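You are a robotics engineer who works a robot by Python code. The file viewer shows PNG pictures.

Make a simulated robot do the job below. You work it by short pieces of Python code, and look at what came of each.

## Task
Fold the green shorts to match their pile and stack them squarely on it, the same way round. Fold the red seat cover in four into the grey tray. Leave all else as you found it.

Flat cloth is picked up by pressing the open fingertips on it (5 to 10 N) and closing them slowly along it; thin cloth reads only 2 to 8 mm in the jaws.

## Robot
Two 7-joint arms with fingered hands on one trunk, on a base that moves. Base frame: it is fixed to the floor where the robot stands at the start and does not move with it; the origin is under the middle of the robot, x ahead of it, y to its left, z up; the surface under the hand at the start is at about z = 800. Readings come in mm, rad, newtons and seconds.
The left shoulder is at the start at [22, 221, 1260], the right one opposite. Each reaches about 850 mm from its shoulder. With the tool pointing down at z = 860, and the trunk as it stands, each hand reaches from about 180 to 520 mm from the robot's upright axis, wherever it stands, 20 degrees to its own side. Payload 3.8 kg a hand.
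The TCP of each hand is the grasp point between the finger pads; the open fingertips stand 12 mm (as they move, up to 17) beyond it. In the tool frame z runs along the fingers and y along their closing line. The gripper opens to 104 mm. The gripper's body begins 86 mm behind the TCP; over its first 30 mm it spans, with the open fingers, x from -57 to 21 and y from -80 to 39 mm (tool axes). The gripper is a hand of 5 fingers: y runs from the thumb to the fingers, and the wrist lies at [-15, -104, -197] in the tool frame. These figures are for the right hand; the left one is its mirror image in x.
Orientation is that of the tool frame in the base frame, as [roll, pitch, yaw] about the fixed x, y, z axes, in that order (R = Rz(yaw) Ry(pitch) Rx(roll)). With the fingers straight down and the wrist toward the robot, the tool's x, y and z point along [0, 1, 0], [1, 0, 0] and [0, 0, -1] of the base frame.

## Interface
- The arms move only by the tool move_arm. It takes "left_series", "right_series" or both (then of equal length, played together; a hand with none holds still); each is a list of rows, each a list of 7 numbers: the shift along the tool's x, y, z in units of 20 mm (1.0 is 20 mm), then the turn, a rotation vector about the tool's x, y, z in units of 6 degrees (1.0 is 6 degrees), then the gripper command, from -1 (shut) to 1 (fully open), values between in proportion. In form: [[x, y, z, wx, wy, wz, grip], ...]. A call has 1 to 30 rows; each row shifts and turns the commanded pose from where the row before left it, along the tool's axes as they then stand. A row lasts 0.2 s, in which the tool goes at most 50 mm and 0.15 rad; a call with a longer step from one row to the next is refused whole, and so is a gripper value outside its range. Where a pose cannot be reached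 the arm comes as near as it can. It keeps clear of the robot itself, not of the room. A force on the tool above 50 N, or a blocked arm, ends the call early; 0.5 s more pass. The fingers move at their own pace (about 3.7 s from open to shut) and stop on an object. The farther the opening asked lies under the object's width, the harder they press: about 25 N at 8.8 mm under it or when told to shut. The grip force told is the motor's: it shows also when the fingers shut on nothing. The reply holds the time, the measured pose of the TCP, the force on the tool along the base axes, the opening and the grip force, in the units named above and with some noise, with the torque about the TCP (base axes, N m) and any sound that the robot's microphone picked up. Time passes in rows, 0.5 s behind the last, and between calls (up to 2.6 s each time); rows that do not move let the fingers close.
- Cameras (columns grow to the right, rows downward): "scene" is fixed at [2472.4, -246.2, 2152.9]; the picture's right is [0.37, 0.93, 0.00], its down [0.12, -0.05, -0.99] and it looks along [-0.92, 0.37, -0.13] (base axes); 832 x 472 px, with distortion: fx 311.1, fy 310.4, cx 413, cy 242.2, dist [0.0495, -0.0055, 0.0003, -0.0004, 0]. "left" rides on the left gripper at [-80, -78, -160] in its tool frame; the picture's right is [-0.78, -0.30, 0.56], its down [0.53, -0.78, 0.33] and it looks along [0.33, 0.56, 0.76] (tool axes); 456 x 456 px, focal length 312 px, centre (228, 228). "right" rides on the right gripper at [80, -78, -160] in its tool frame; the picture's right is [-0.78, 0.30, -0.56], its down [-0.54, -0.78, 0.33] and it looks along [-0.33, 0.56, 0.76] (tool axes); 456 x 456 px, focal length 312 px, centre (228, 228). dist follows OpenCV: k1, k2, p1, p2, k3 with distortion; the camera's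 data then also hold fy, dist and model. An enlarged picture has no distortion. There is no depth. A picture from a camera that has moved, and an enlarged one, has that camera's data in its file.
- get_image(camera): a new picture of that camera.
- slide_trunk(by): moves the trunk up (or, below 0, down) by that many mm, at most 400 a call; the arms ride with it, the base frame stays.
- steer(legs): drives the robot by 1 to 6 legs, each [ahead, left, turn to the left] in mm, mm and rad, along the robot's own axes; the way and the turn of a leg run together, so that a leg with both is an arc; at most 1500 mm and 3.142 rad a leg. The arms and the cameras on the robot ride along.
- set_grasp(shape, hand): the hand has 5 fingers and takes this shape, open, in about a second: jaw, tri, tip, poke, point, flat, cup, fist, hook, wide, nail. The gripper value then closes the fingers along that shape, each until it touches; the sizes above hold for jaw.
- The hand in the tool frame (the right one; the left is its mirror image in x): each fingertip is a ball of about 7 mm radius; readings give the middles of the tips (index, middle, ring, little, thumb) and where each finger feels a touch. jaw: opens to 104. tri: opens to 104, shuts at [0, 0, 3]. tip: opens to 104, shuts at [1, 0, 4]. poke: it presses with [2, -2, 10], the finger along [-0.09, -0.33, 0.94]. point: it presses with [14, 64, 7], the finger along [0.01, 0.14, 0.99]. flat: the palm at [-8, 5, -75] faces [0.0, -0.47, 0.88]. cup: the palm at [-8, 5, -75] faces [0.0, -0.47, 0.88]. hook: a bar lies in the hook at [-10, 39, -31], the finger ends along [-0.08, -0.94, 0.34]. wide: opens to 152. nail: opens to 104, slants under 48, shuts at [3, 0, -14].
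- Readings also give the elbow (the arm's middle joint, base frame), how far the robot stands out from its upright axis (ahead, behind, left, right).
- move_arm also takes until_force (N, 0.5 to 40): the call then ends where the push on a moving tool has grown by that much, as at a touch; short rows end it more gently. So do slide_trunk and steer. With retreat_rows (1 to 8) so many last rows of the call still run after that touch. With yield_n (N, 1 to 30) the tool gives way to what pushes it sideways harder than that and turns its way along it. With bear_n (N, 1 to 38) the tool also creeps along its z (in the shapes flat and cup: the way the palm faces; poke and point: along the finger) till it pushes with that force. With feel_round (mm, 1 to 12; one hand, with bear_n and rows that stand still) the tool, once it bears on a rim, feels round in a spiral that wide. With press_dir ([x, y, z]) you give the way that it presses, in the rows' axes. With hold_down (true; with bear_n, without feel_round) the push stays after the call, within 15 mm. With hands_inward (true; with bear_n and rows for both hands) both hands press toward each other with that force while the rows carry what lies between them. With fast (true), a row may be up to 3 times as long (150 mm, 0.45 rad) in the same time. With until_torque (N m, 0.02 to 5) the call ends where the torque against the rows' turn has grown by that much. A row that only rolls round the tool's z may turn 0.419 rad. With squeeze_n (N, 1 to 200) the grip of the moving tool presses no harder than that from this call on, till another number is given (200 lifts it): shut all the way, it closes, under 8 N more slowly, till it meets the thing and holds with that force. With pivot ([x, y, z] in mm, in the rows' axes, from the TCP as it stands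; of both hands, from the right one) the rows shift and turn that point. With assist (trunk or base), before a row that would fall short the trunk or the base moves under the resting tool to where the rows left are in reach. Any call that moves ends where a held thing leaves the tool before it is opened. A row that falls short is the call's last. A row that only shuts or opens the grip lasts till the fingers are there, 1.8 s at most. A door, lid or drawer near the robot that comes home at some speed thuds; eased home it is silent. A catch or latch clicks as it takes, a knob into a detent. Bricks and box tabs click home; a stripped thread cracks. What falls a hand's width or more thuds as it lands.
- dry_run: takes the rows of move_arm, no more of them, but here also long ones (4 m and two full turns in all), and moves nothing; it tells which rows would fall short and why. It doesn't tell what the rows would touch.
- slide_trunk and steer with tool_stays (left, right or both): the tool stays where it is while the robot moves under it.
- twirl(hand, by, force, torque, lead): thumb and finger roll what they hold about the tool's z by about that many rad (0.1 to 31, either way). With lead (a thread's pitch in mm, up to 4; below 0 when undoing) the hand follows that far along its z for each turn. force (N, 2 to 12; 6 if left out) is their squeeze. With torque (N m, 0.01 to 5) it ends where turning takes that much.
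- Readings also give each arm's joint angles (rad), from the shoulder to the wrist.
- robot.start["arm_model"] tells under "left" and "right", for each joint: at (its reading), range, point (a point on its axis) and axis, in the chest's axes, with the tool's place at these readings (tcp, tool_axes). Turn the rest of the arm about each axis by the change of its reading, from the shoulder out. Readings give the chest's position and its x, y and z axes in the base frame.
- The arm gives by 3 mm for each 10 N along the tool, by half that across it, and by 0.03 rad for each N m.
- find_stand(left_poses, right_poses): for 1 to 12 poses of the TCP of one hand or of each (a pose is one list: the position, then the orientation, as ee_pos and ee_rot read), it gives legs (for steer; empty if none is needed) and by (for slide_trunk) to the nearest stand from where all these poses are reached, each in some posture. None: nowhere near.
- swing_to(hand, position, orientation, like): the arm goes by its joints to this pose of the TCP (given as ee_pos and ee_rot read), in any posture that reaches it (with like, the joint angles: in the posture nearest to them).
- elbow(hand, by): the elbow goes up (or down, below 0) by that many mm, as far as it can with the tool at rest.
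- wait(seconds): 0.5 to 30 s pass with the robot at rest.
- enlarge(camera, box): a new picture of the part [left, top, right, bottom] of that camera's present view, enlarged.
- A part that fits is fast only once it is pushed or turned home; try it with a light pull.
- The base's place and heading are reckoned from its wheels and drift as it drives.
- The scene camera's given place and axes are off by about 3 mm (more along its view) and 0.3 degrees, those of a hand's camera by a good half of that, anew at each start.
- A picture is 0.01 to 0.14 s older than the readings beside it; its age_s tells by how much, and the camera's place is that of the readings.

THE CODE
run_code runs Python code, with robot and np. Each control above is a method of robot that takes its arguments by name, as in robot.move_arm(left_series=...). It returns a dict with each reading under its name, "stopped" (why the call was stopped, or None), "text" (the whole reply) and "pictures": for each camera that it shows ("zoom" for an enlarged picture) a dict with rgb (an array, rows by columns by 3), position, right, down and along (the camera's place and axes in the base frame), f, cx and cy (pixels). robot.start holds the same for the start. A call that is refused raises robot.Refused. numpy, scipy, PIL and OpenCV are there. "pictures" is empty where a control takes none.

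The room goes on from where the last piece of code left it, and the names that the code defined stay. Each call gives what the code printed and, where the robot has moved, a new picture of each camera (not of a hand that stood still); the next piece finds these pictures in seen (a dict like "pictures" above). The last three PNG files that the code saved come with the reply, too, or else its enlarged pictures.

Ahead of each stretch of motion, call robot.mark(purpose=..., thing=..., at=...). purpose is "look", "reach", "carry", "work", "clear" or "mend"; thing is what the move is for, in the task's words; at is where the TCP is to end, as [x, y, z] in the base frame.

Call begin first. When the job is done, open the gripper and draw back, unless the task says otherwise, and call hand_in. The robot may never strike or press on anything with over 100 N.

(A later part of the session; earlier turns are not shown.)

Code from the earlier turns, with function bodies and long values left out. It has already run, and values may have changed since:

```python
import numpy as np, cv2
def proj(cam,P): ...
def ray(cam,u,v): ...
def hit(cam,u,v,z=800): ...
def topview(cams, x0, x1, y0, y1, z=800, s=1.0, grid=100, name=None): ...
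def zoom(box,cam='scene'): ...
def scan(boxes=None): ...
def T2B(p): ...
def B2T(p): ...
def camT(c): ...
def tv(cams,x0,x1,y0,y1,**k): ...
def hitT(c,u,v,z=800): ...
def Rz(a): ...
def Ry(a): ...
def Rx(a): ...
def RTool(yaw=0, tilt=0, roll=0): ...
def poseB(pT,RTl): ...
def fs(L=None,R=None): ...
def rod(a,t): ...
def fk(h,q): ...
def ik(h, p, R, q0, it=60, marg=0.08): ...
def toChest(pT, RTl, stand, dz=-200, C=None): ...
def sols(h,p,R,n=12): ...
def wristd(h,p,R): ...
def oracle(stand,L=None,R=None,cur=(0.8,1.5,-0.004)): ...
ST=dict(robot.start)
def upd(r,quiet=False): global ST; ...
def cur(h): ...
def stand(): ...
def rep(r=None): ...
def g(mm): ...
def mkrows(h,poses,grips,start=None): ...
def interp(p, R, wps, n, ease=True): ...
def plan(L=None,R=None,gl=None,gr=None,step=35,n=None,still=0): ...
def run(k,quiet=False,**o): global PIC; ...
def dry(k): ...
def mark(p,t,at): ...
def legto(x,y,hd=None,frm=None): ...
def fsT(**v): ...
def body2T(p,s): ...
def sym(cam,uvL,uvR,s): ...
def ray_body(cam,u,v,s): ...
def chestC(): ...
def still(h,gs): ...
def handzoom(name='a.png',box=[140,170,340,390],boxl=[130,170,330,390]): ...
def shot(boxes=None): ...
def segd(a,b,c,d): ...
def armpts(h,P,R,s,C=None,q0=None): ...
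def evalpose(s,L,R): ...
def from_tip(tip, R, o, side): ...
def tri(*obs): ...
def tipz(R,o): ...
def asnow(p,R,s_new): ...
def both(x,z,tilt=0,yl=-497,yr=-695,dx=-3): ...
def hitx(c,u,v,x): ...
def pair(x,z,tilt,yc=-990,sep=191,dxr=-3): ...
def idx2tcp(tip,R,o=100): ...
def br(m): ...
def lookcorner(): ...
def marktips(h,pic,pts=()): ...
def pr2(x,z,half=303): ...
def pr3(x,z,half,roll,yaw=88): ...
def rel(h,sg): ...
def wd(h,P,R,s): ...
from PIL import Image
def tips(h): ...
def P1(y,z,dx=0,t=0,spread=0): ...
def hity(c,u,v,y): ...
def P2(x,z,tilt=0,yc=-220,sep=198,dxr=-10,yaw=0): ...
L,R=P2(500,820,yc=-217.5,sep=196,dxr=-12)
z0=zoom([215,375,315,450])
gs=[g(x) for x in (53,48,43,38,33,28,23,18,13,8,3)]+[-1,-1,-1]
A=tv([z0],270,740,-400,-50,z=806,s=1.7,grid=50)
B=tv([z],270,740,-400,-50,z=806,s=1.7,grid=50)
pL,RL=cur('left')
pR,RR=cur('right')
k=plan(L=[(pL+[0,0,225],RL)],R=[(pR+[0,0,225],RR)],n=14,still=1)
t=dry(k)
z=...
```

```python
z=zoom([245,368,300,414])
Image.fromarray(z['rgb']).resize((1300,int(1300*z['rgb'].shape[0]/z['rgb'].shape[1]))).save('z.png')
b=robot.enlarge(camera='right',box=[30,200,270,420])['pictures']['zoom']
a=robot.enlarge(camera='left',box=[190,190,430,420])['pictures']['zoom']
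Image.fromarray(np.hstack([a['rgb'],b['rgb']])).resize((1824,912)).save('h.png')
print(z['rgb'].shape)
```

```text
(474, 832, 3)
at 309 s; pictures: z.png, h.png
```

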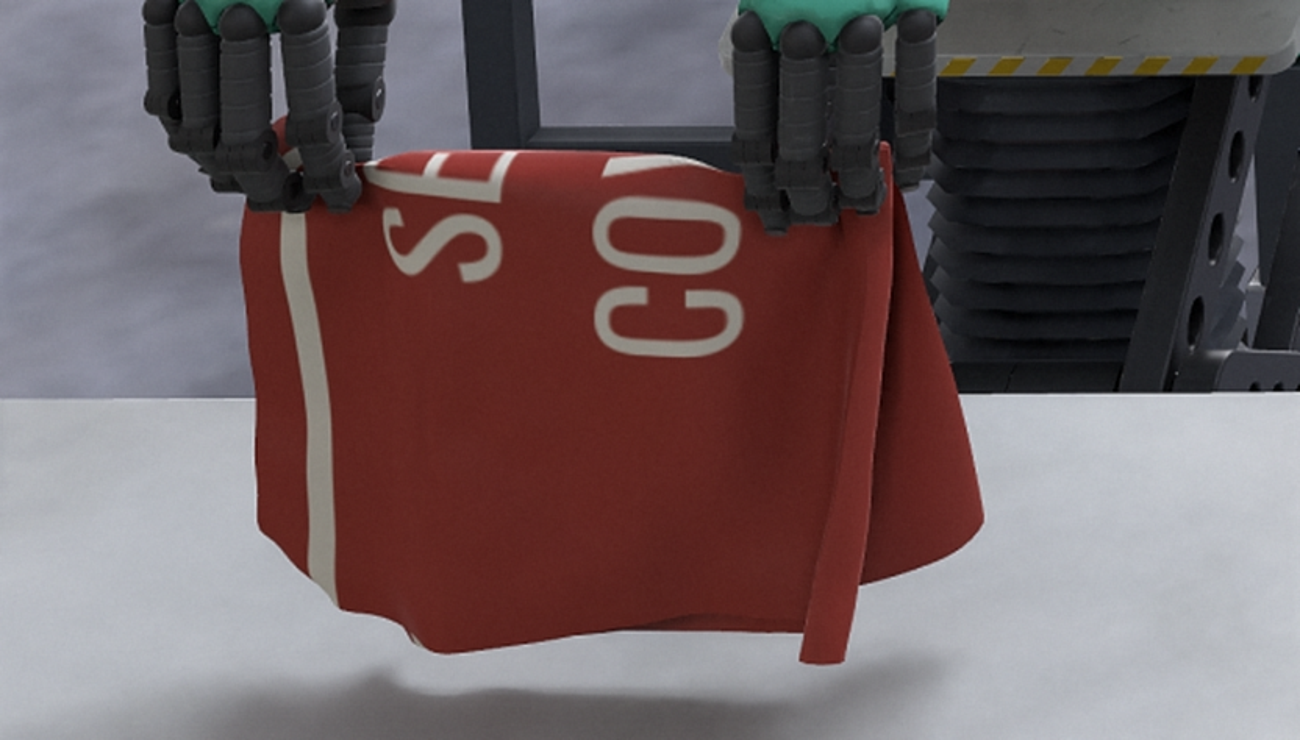

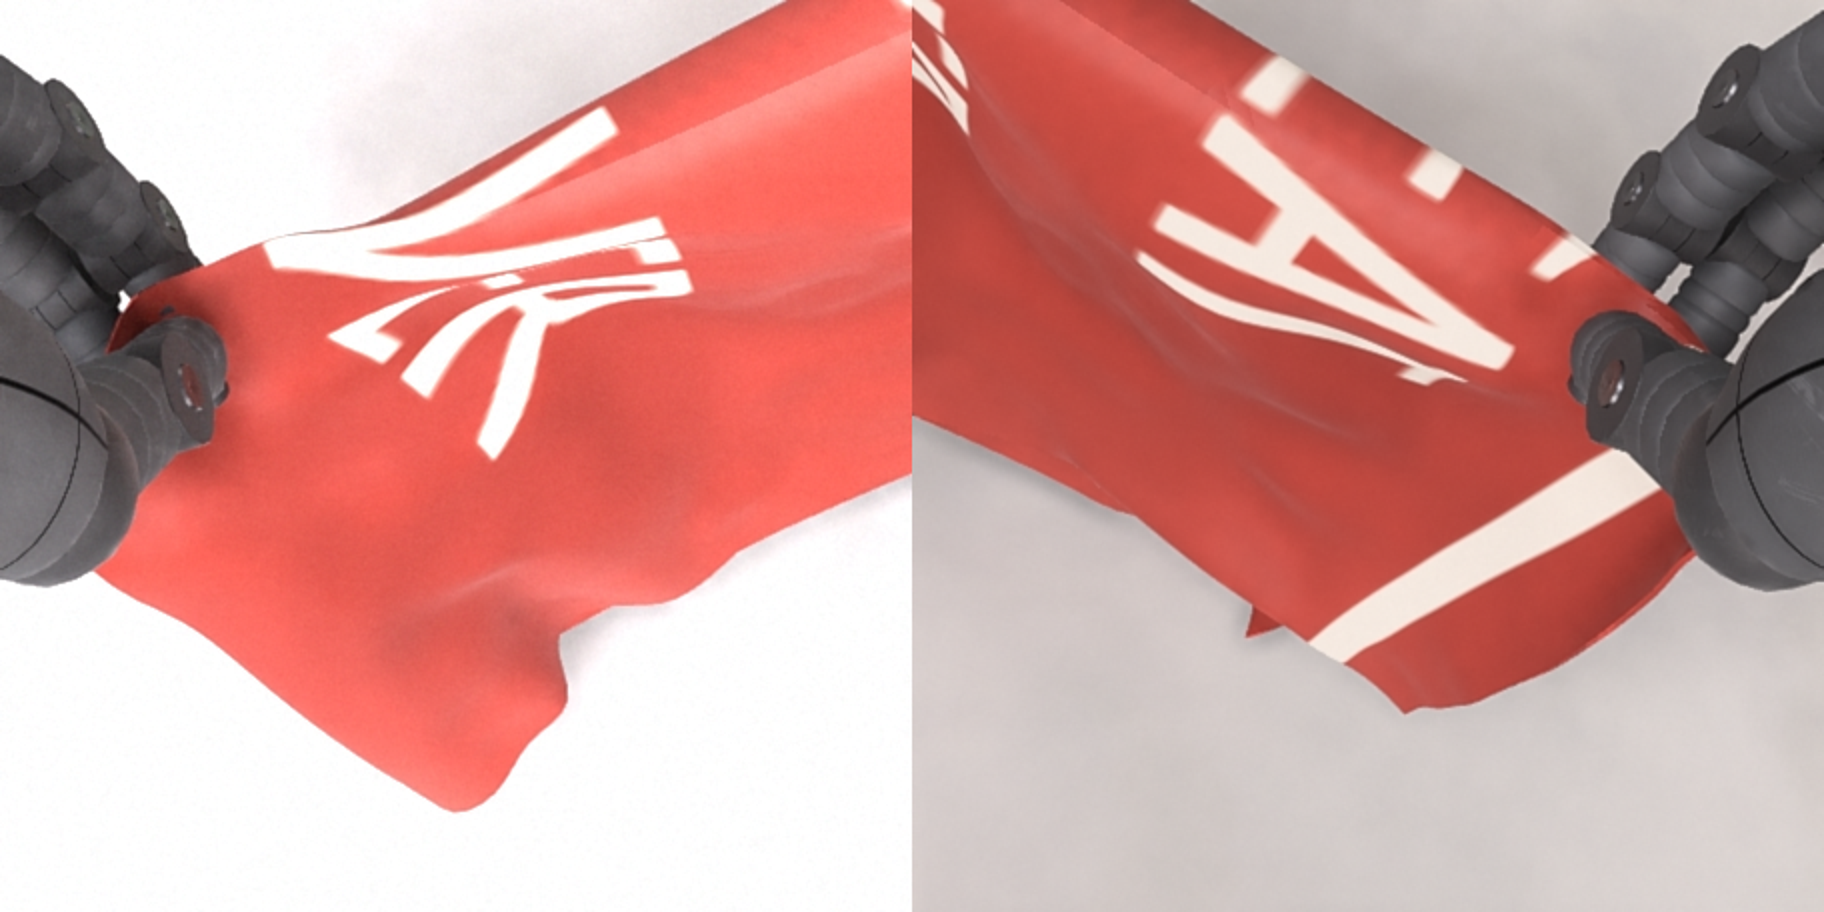

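```python
sc=832/1300
for n,(u,v) in dict(low=(440,653),instripe=(415,640),stripeEnd=(322,592),stripeTop=(292,215),Cedge=(258,522),foldEnd=(822,662),nearFold=(983,525),mid=(660,630),ridge=(480,150),hemTop=(243,220)).items():
    print(n,[hitx(z,u*sc,v*sc,x).tolist() for x in (470,500,530)])
for n,(u,v) in dict(tip=(338,635),D=(495,712),Dstripe=(415,652),mid=(100,460)).items():
    print(n,[hitx(b,u/2,v/2,x).tolist() for x in (460,470,480,490)])
for n,(u,v) in dict(nearFold=(460,810),mid=(850,500)).items():
    print(n,[hitx(a,u/2,v/2,x).tolist() for x in (440,460,480,490)])
zz=dict(z); zz['position']=np.array(z['position'])-T2B(np.array([7,-4,0]))
print(tri((zz,983*sc,525*sc),(a,230,405)))
```

```text
low [[470.0, -306.0, 802.0], [500.0, -291.0, 823.0], [530.0, -275.0, 844.0]]
instripe [[470.0, -316.0, 807.0], [500.0, -300.0, 828.0], [530.0, -285.0, 849.0]]
stripeEnd [[470.0, -353.0, 828.0], [500.0, -336.0, 849.0], [530.0, -320.0, 870.0]]
stripeTop [[470.0, -354.0, 993.0], [500.0, -338.0, 1011.0], [530.0, -321.0, 1029.0]]
Cedge [[470.0, -377.0, 859.0], [500.0, -360.0, 880.0], [530.0, -343.0, 900.0]]
foldEnd [[470.0, -151.0, 798.0], [500.0, -137.0, 819.0], [530.0, -124.0, 840.0]]
nearFold [[470.0, -82.0, 858.0], [500.0, -70.0, 878.0], [530.0, -57.0, 899.0]]
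mid [[470.0, -216.0, 812.0], [500.0, -202.0, 833.0], [530.0, -187.0, 854.0]]
ridge [[470.0, -276.0, 1021.0], [500.0, -261.0, 1039.0], [530.0, -246.0, 1057.0]]
hemTop [[470.0, -374.0, 991.0], [500.0, -357.0, 1009.0], [530.0, -340.0, 1027.0]]
tip [[460.0, -316.0, 804.0], [470.0, -330.0, 722.0], [480.0, -345.0, 639.0], [490.0, -360.0, 556.0]]
D [[460.0, -377.0, 780.0], [470.0, -405.0, 692.0], [480.0, -433.0, 604.0], [490.0, -461.0, 516.0]]
Dstripe [[460.0, -332.0, 834.0], [470.0, -350.0, 757.0], [480.0, -369.0, 681.0], [490.0, -387.0, 604.0]]
mid [[460.0, -236.0, 910.0], [470.0, -234.0, 850.0], [480.0, -232.0, 789.0], [490.0, -230.0, 729.0]]
nearFold [[440.0, -107.0, 922.0], [460.0, 11.0, 520.0], [480.0, 128.0, 118.0], [490.0, 187.0, -83.0]]
mid [[440.0, -194.0, 1097.0], [460.0, -203.0, 951.0], [480.0, -211.0, 806.0], [490.0, -216.0, 733.0]]
(array([444. , -85.1, 845.3]), [0.3, 0.3])
at 309 s; pictures: none, as the robot has not moved
```

```python
pL,RL=cur('left');pR,RR=cur('right')
c0=(pL+pR)/2; dL=pL-c0; dR=pR-c0; print(c0,dL)
TC=np.array([818.,-975,0]); TY=4.7
def P3(lx,z,tilt,ly=0,yaw=TY,tc=None):
    tc=TC if tc is None else tc
    c=tc+Rz(yaw)@np.array([lx,ly+1,0])+[0,0,z]
    Q=Rz(yaw+2)
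    return (c+Q@dL,Rz(yaw+1)@RTool(0,tilt,-5)),(c+Q@dR,Rz(yaw+1)@RTool(0,tilt,5))
sN=np.array([165,-1012,3.])
path=[(165,1080,30),(162,1028,30),(100,1010,28),(40,965,25),(-10,905,21),(-45,865,17),(-70,838,14),(-90,822,12)]
for q in path:
    L,R=P3(*q); evalpose(sN,L,R); print('    wd',wd('left',*L,sN),wd('right',*R,sN))
```

```text
[ 496.90080996 -217.95171498 1029.8       ] [ 6.51386604 97.03656295  0.4       ]
[  165. -1012.     3.] err 0.002 0.0 gap 63 qL [ 1.91  0.36 -1.16  1.05  0.69 -1.02  0.79] qR [ 1.94  0.35 -1.23  1.02  0.82 -0.93  0.73] elb [ 523. -697. 1072.] [  553. -1288.  1081.]
    wd 572 574
[  165. -1012.     3.] err 0.0 0.0 gap 63 qL [ 1.81  0.41 -1.19  1.16  0.62 -0.98  0.89] qR [ 1.86  0.41 -1.27  1.13  0.74 -0.89  0.83] elb [ 520. -682. 1046.] [  551. -1305.  1056.]
    wd 557 559
[  165. -1012.     3.] err 0.0 0.0 gap 63 qL [ 1.77  0.58 -1.2   1.5   0.6  -1.14  1.02] qR [ 1.82  0.58 -1.29  1.49  0.7  -1.03  0.98] elb [ 499. -639. 1033.] [  534. -1353.  1046.]
    wd 499 501
[  165. -1012.     3.] err 0.0 0.0 gap 63 qL [ 1.69  0.7  -1.23  1.78  0.58 -1.24  1.15] qR [ 1.76  0.72 -1.32  1.77  0.66 -1.12  1.12] elb [ 477. -608. 1015.] [  514. -1388.  1030.]
    wd 442 444
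[  165. -1012.     3.] err 0.0 0.0 gap 63 qL [ 1.59  0.79 -1.27  1.96  0.54 -1.29  1.25] qR [ 1.67  0.81 -1.36  1.95  0.61 -1.16  1.23] elb [ 457. -590.  995.] [  497. -1410.  1011.]
    wd 400 401
[  165. -1012.     3.] err 0.0 0.0 gap 63 qL [ 1.53  0.83 -1.29  2.06  0.53 -1.32  1.31] qR [ 1.62  0.86 -1.39  2.05  0.59 -1.2   1.28] elb [ 445. -581.  983.] [  486. -1420.  1000.]
    wd 377 377
[  165. -1012.     3.] err 0.001 0.001 gap 63 qL [ 1.49  0.86 -1.32  2.12  0.53 -1.34  1.35] qR [ 1.58  0.88 -1.42  2.11  0.59 -1.21  1.32] elb [ 438. -576.  976.] [  479. -1427.   993.]
    wd 362 362
[  165. -1012.     3.] err 0.001 0.001 gap 63 qL [ 1.46  0.88 -1.34  2.16  0.53 -1.35  1.38] qR [ 1.56  0.91 -1.44  2.16  0.58 -1.23  1.34] elb [ 432. -572.  972.] [  474. -1431.   990.]
    wd 350 350
at 309 s; pictures: none, as the robot has not moved
```

```python
L,R=P3(70,1100,30)
Ln,Rn=asnow(*L,sN),asnow(*R,sN)
mark('carry','red seat cover',R[0])
k=plan(L=[Ln],R=[Rn],n=12)
t=dry(k)
if 'every row' in t:
    r=run(k)
    z=zoom([215,350,315,440])
    Image.fromarray(z['rgb']).resize((1200,int(1200*z['rgb'].shape[0]/z['rgb'].shape[1]))).save('z.png')
```

```text
dry: every row is in reach
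left fingertips at the last pose, as now bent (base frame): [[572.0, -370.0, 1104.0], [571.0, -353.0, 1101.0], [573.0, -338.0, 1101.0], [575.0, -320.0, 1111.0], [559.0, -363.0, 1103.0]]
right fingertips at the last pose, as now bent (base frame): [[501.0, -541.0, 1103.0], [495.0, -557.0, 1102.0], [485.0, -571.0, 1101.0], [476.0, -586.0, 1111.0], [486.0, -539.0, 1098.0]]
left [ 653.7 -126.3 1100.2] z [ 0.5  -0.06 -0.87] y [0.87 0.05 0.5 ] F [-0.3 -0.8  0.1] open 3.9 gf 24.9 q [ 1.93  0.59 -1.17  1.55  0.72 -1.26  0.97]
right [ 654.5 -321.8 1098.5] z [ 0.49  0.11 -0.86] y [0.87 0.05 0.5 ] F [ 0.2  2.2 -0.6] open 7.6 gf 25.1 q [ 1.97  0.6  -1.23  1.54  0.81 -1.16  0.94]
stand [ -69.9 -234.8    0.4] chest [ -16. -236. 1052.] t 312.1
  | left joints allow a turn about the tool's z of: [1.745, -1.745] / right joints allow a turn about the tool's z of: [1.745, -1.745] / stops so far: 1
at 312 s; pictures: scene, right, left, z.png
```

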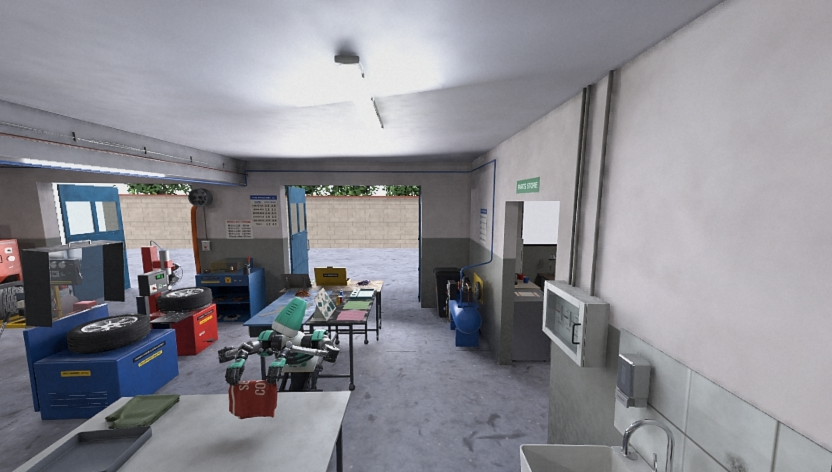

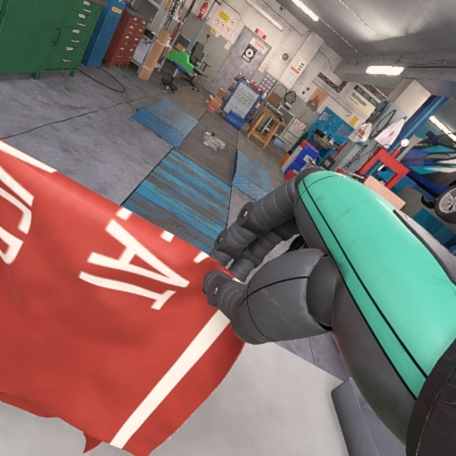

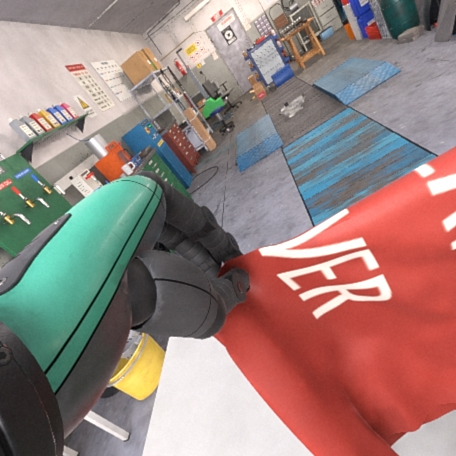

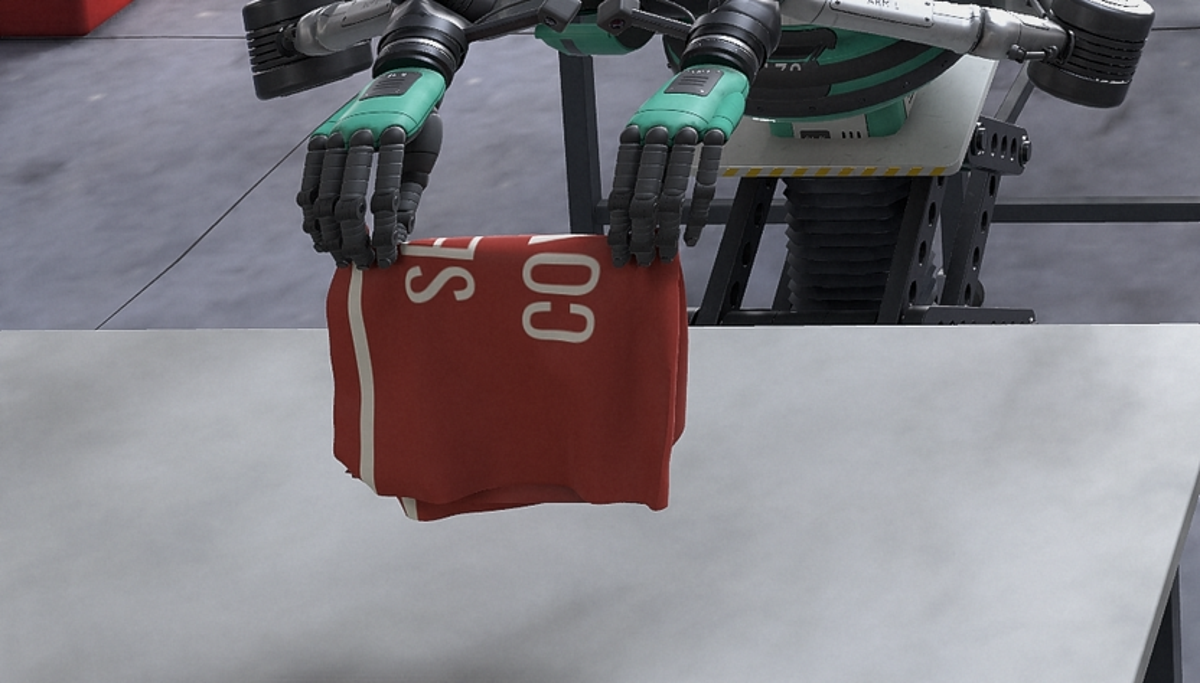

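```python
mark('carry','red seat cover',P3(70,1100,30)[1][0])
r=upd(robot.steer(legs=[legto(*sN)]))
z=zoom([10,360,190,472])
Image.fromarray(z['rgb']).resize((1600,int(1600*z['rgb'].shape[0]/z['rgb'].shape[1]))).save('z.png')
```

```text
left [ 883.9 -902.6 1100.5] z [ 0.5  -0.04 -0.87] y [0.87 0.08 0.5 ] F [-0.3 -0.8 -0.1] open 3.9 gf 24.8 q [ 1.93  0.59 -1.17  1.55  0.72 -1.26  0.97]
right [  892.5 -1098.1  1099.4] z [ 0.49  0.13 -0.86] y [0.86 0.08 0.5 ] F [ 0.3  2.5 -0.5] open 7.6 gf 25.1 q [ 1.97  0.6  -1.23  1.54  0.81 -1.16  0.94]
stand [  170.5 -1042.1     2.6] chest [  220. -1038.  1052.] t 317.1
  | stops so far: 1
at 317 s; pictures: scene, right, left, z.png
```

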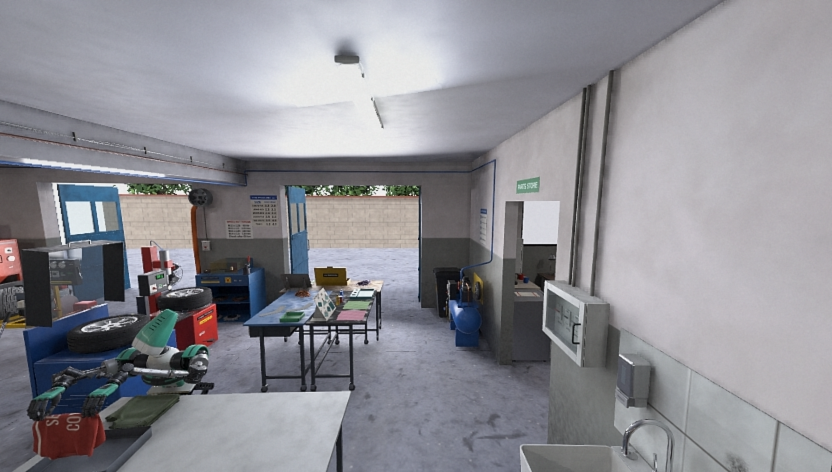

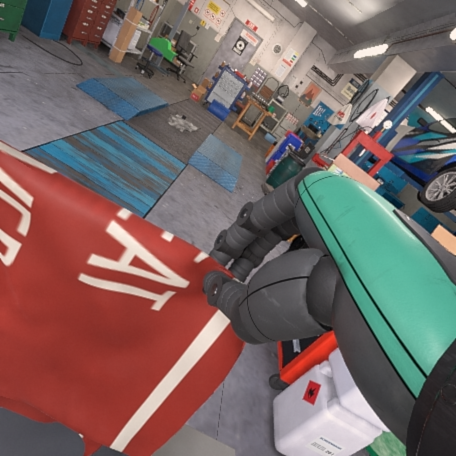

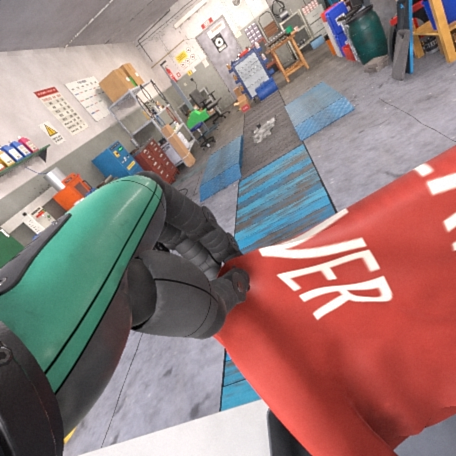

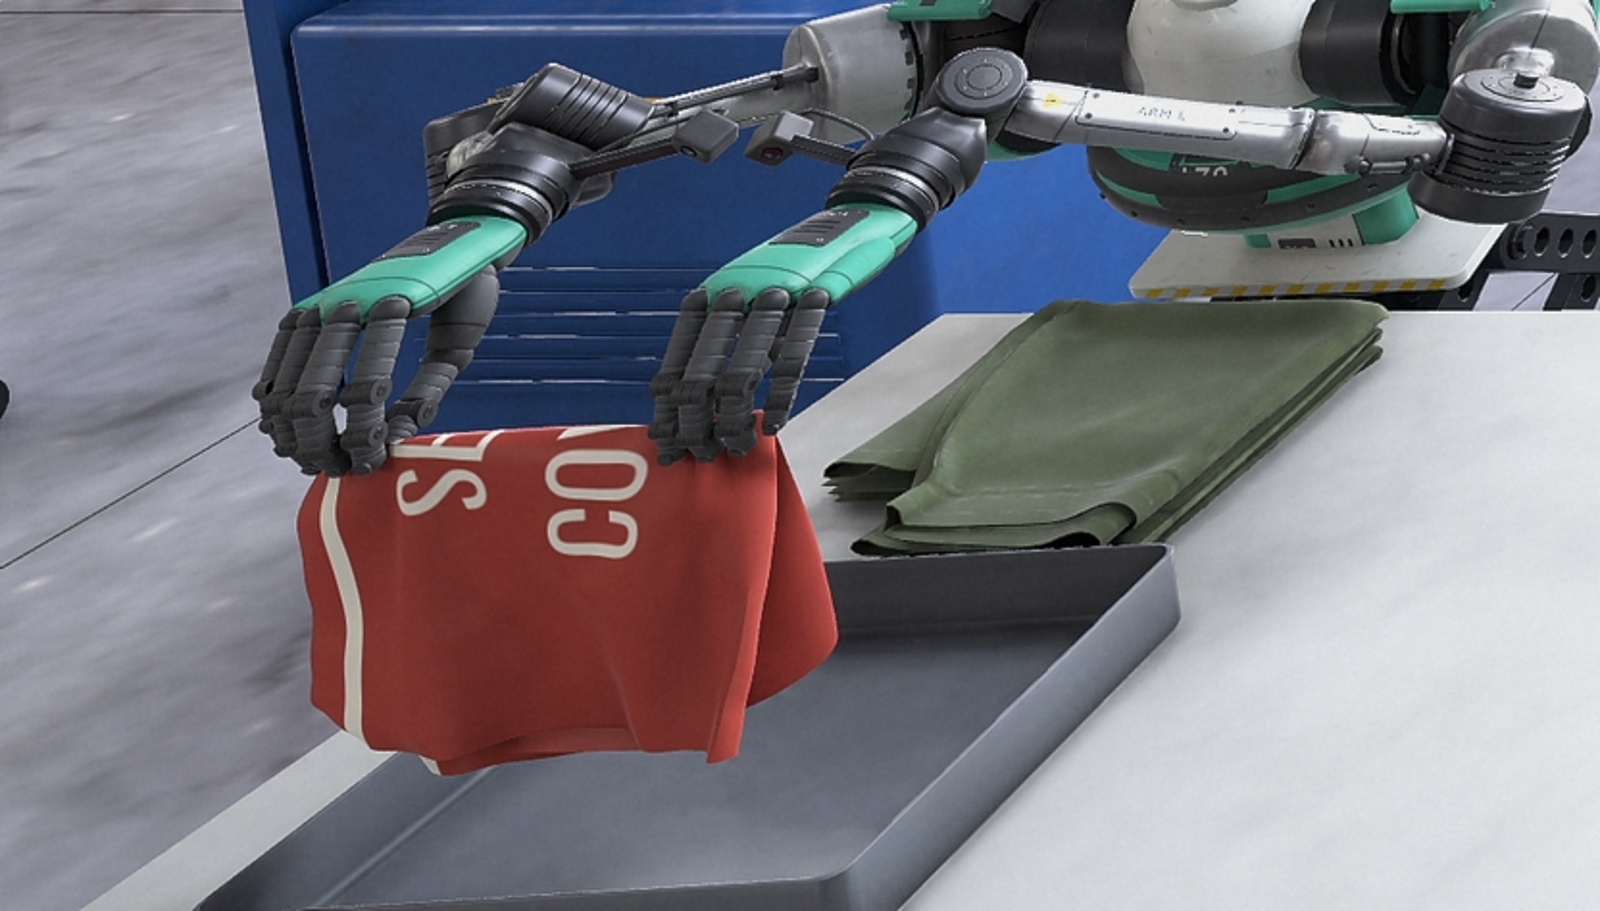

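```python
a=robot.enlarge(camera='left',box=[200,356,456,456])['pictures']['zoom']
b=robot.enlarge(camera='right',box=[0,356,256,456])['pictures']['zoom']
Image.fromarray(np.hstack([a['rgb'],b['rgb']])).resize((1824,912)).save('h.png')
im=z['rgb'].copy(); im=cv2.resize(im,(1600,int(1600*im.shape[0]/im.shape[1])),interpolation=cv2.INTER_CUBIC); f=1600/832
for h in ['left','right']:
    p,R=cur(h)
    for t in ST[h+'_fingertips']:
        uv,_=proj(camT(z),p+R@np.array(t)); cv2.circle(im,(int(uv[0]*f),int(uv[1]*f)),4,(255,255,0),1)
    sx=1 if h=='right' else -1
    uv,_=proj(camT(z),p+R@np.array([sx*80,-78,-160])); cv2.circle(im,(int(uv[0]*f),int(uv[1]*f)),4,(0,255,255),1); print(h,uv*f)
Image.fromarray(im).save('z.png')
A=tv([seen['left'],seen['right']],850,1100,-1250,-720,z=856,s=2,grid=50,name='tv1.png')
```

```text
left [782.5063708  147.25902636]
right [692.94092861 146.66265614]
at 319 s; pictures: h.png, z.png, tv1.png
```

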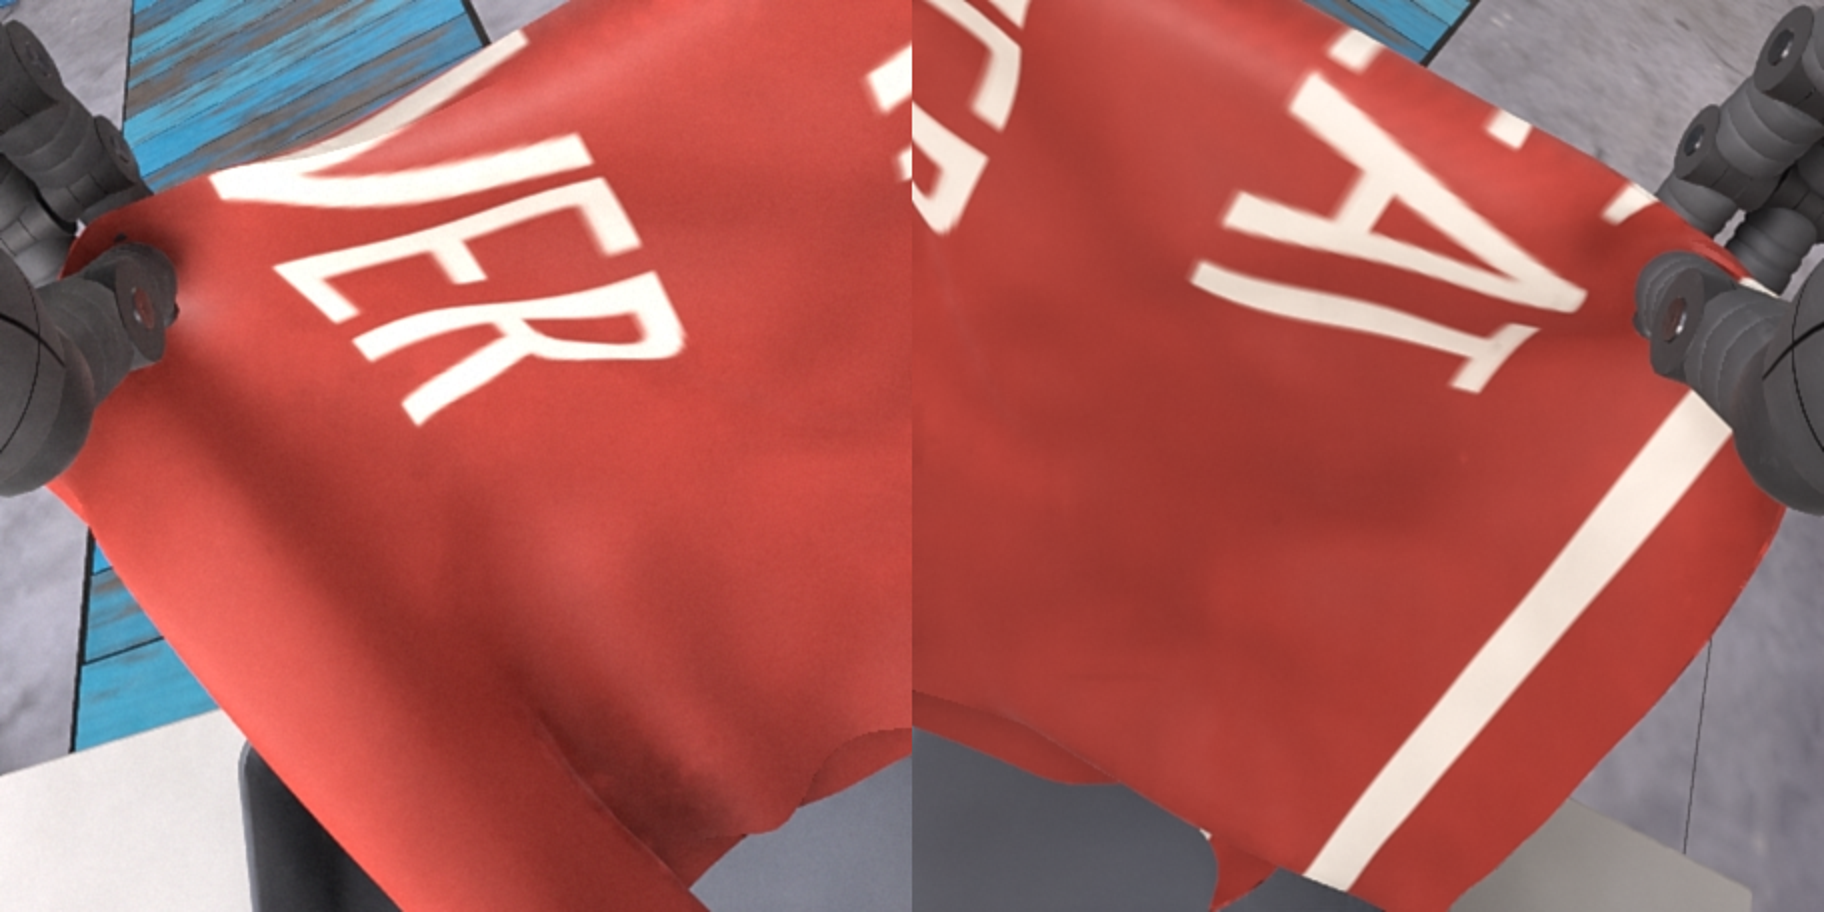

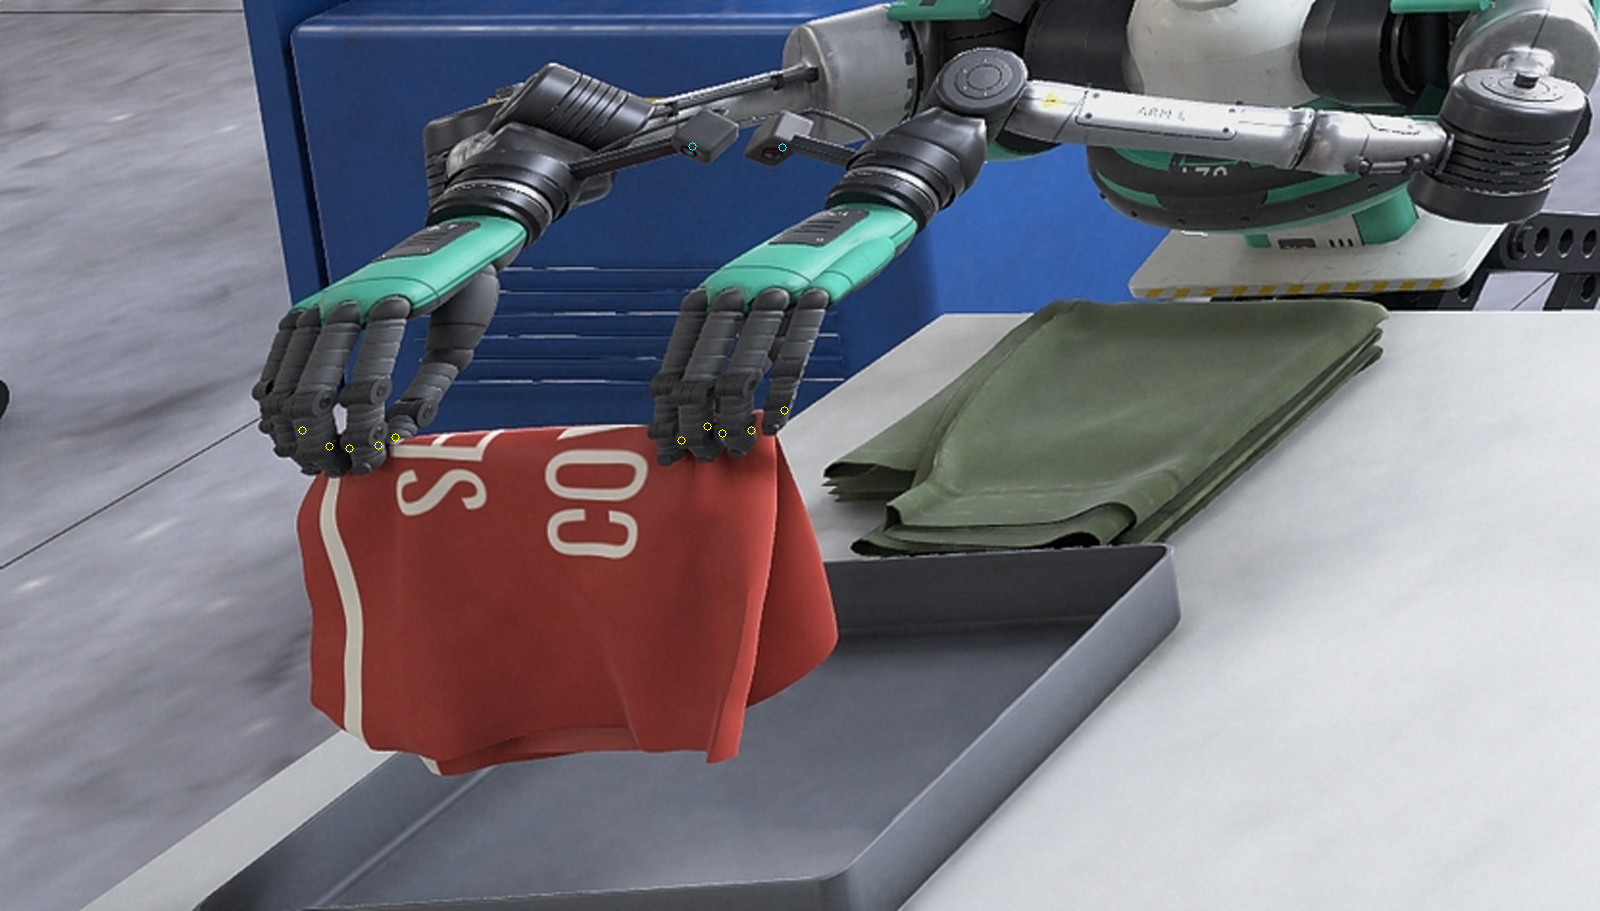

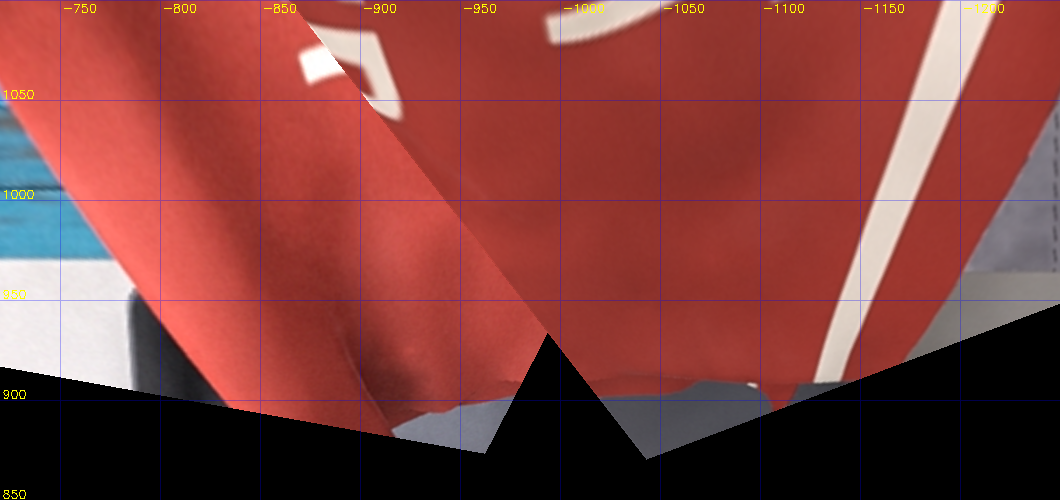

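```python
TC=np.array([823.,-978,0])
s=stand()
path=[(150,1092,36),(183,1070,39),(178,1040,39),(130,1024,35),(80,995,31),(30,950,27),(-15,900,22),(-50,862,18),(-72,840,15),(-86,828,13)]
seq=[P3(*q) for q in path]
print([ (wd('left',*L,s),wd('right',*R,s)) for L,R in seq])
k=plan(L=[a for a,b in seq],R=[b for a,b in seq],n=29,still=1)
t=dry(k)
if 'every row' in t:
    mark('carry','red seat cover',seq[-1][1][0])
    r=run(k)
    z=zoom([10,385,170,472])
    Image.fromarray(z['rgb']).resize((1600,int(1600*z['rgb'].shape[0]/z['rgb'].shape[1]))).save('z.png')
```

```text
[(540, 555), (560, 574), (549, 564), (508, 524), (465, 480), (420, 436), (386, 403), (363, 380), (350, 368), (343, 361)]
dry: every row is in reach
left fingertips at the last pose, as now bent (base frame): [[361.0, -1106.0, 827.0], [359.0, -1089.0, 826.0], [360.0, -1073.0, 827.0], [364.0, -1057.0, 838.0], [349.0, -1100.0, 830.0]]
right fingertips at the last pose, as now bent (base frame): [[298.0, -1278.0, 827.0], [294.0, -1294.0, 826.0], [283.0, -1309.0, 827.0], [278.0, -1325.0, 837.0], [283.0, -1278.0, 827.0]]
left [ 732.7 -887.7  828.1] z [ 0.23 -0.06 -0.97] y [0.97 0.1  0.22] F [-0.  -0.8  1. ] open 3.9 gf 25.3 q [ 1.46  0.96 -1.31  2.17  0.55 -1.3   1.34]
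right [  742.1 -1081.3   827.7] z [ 0.21  0.11 -0.97] y [0.97 0.09 0.22] F [0.4 1.4 0. ] open 7.3 gf 25.0 q [ 1.55  0.8  -1.41  2.1   0.56 -1.28  1.35]
stand [  170.4 -1041.9     2.6] chest [  219. -1039.  1052.] t 325.1
  | left joints allow a turn about the tool's z of: [4.014, -1.745] / right joints allow a turn about the tool's z of: [1.92, -3.84] / stops so far: 1
at 325 s; pictures: scene, right, left, z.png
```

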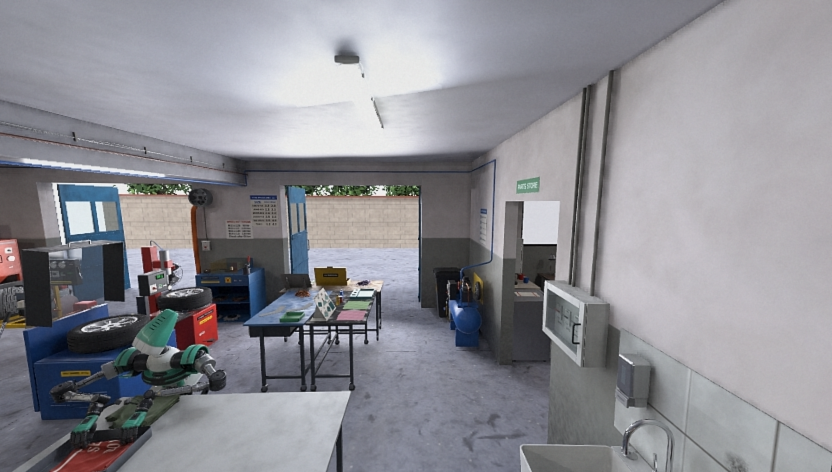

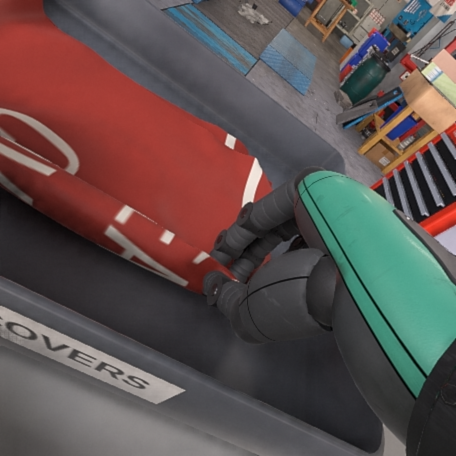

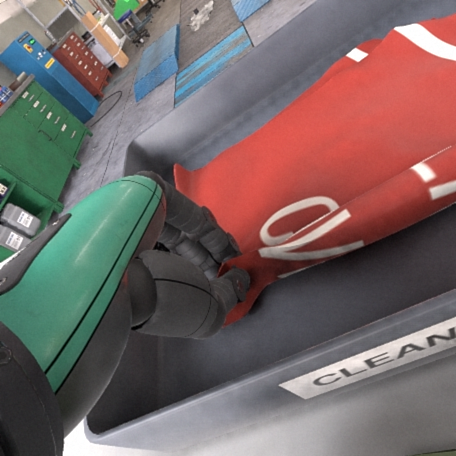

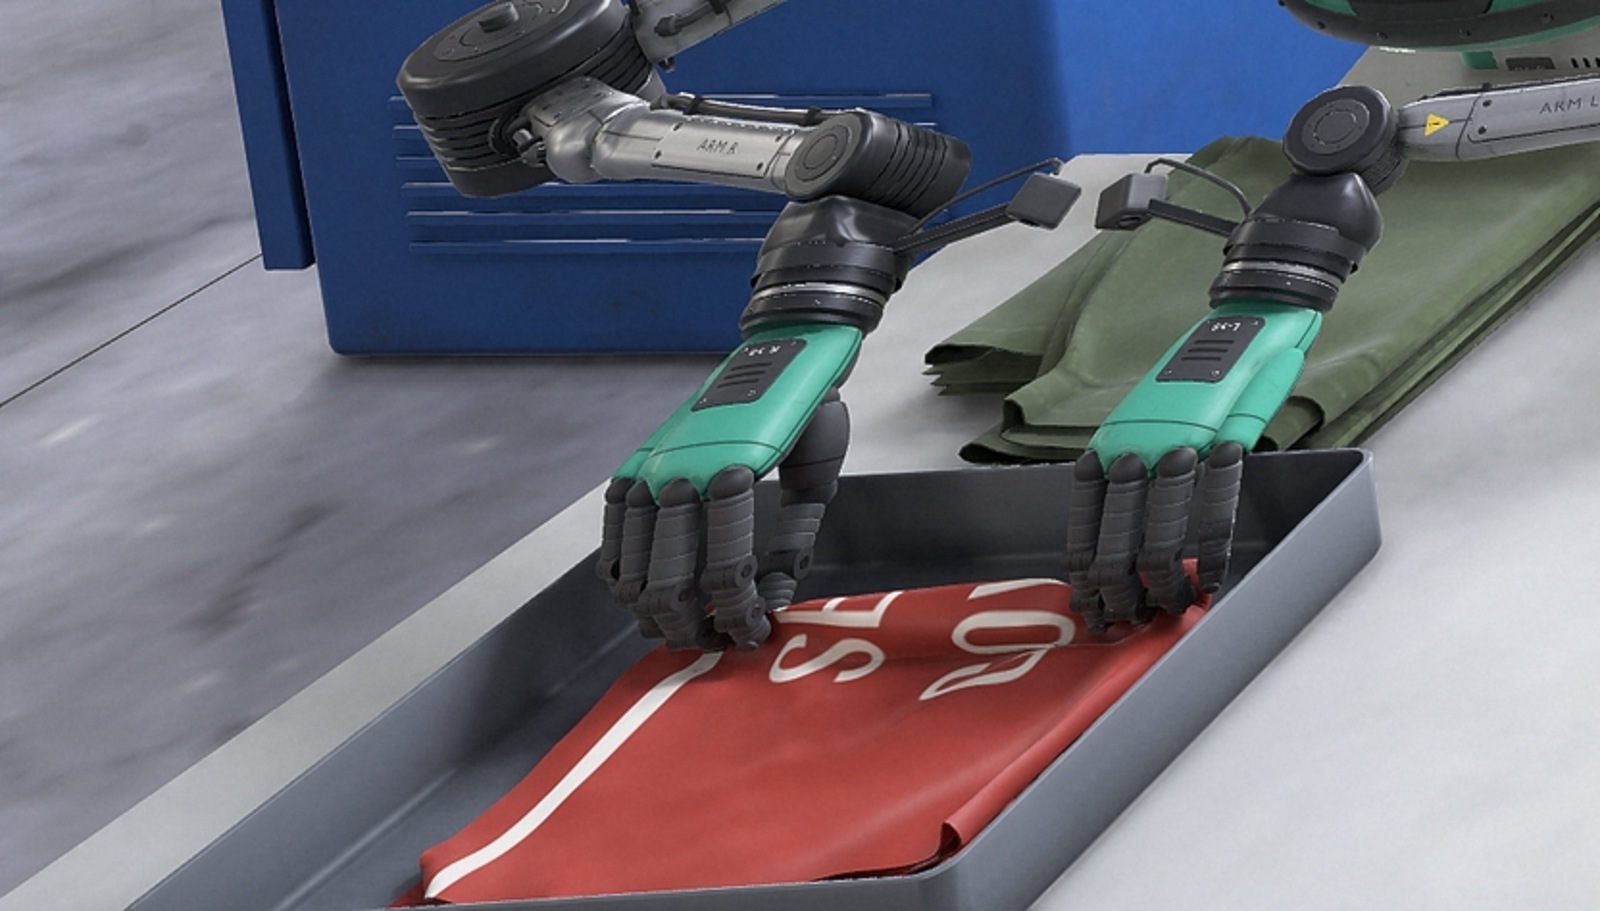

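```python
steps=[((-88,825,13),None),((-89,824,13),12),((-90,825,12),17),((-91,827,12),22),((-91,830,11),26),((-91,836,11),28),((-90,850,10),28),((-88,872,9),30),((-84,896,8),34),((-80,912,7),38),((-80,918,6),40)]
Lp=[P3(*q)[0] for q,o in steps];Rp=[P3(*q)[1] for q,o in steps];gs=[-1 if o is None else g(o) for q,o in steps]
k=dict(left_series=mkrows('left',Lp,gs),right_series=mkrows('right',Rp,gs))
t=dry(k)
if 'every row' in t:
    mark('clear','red seat cover',Rp[-1][0])
    r=run(k)
    z=zoom([10,385,170,472])
    Image.fromarray(z['rgb']).resize((1600,int(1600*z['rgb'].shape[0]/z['rgb'].shape[1]))).save('z.png')
```

```text
dry: every row is in reach
left fingertips at the last pose, as now bent (base frame): [[366.0, -1107.0, 916.0], [364.0, -1089.0, 916.0], [365.0, -1074.0, 917.0], [371.0, -1058.0, 927.0], [355.0, -1101.0, 920.0]]
right fingertips at the last pose, as now bent (base frame): [[304.0, -1280.0, 915.0], [299.0, -1296.0, 915.0], [289.0, -1310.0, 916.0], [285.0, -1327.0, 926.0], [289.0, -1279.0, 917.0]]
left [ 738.3 -886.1  918.9] z [ 0.12 -0.08 -0.99] y [0.99 0.1  0.11] F [-0.4 -0.3 -0.1] open 37.8 gf 0.2 q [ 1.65  0.89 -1.18  2.06  0.91 -1.46  1.17]
right [  747.7 -1081.    917.1] z [ 0.09  0.09 -0.99] y [0.99 0.1  0.1 ] F [0.1 0.4 0. ] open 38.9 gf 0.0 q [ 1.73  0.73 -1.27  1.99  0.92 -1.43  1.18]
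stand [  170.4 -1041.9     2.6] chest [  219. -1039.  1052.] t 328.5
  | left joints allow a turn about the tool's z of: [3.665, -2.094] / right joints allow a turn about the tool's z of: [2.269, -3.665] / stops so far: 1
at 329 s; pictures: scene, right, left, z.png
```

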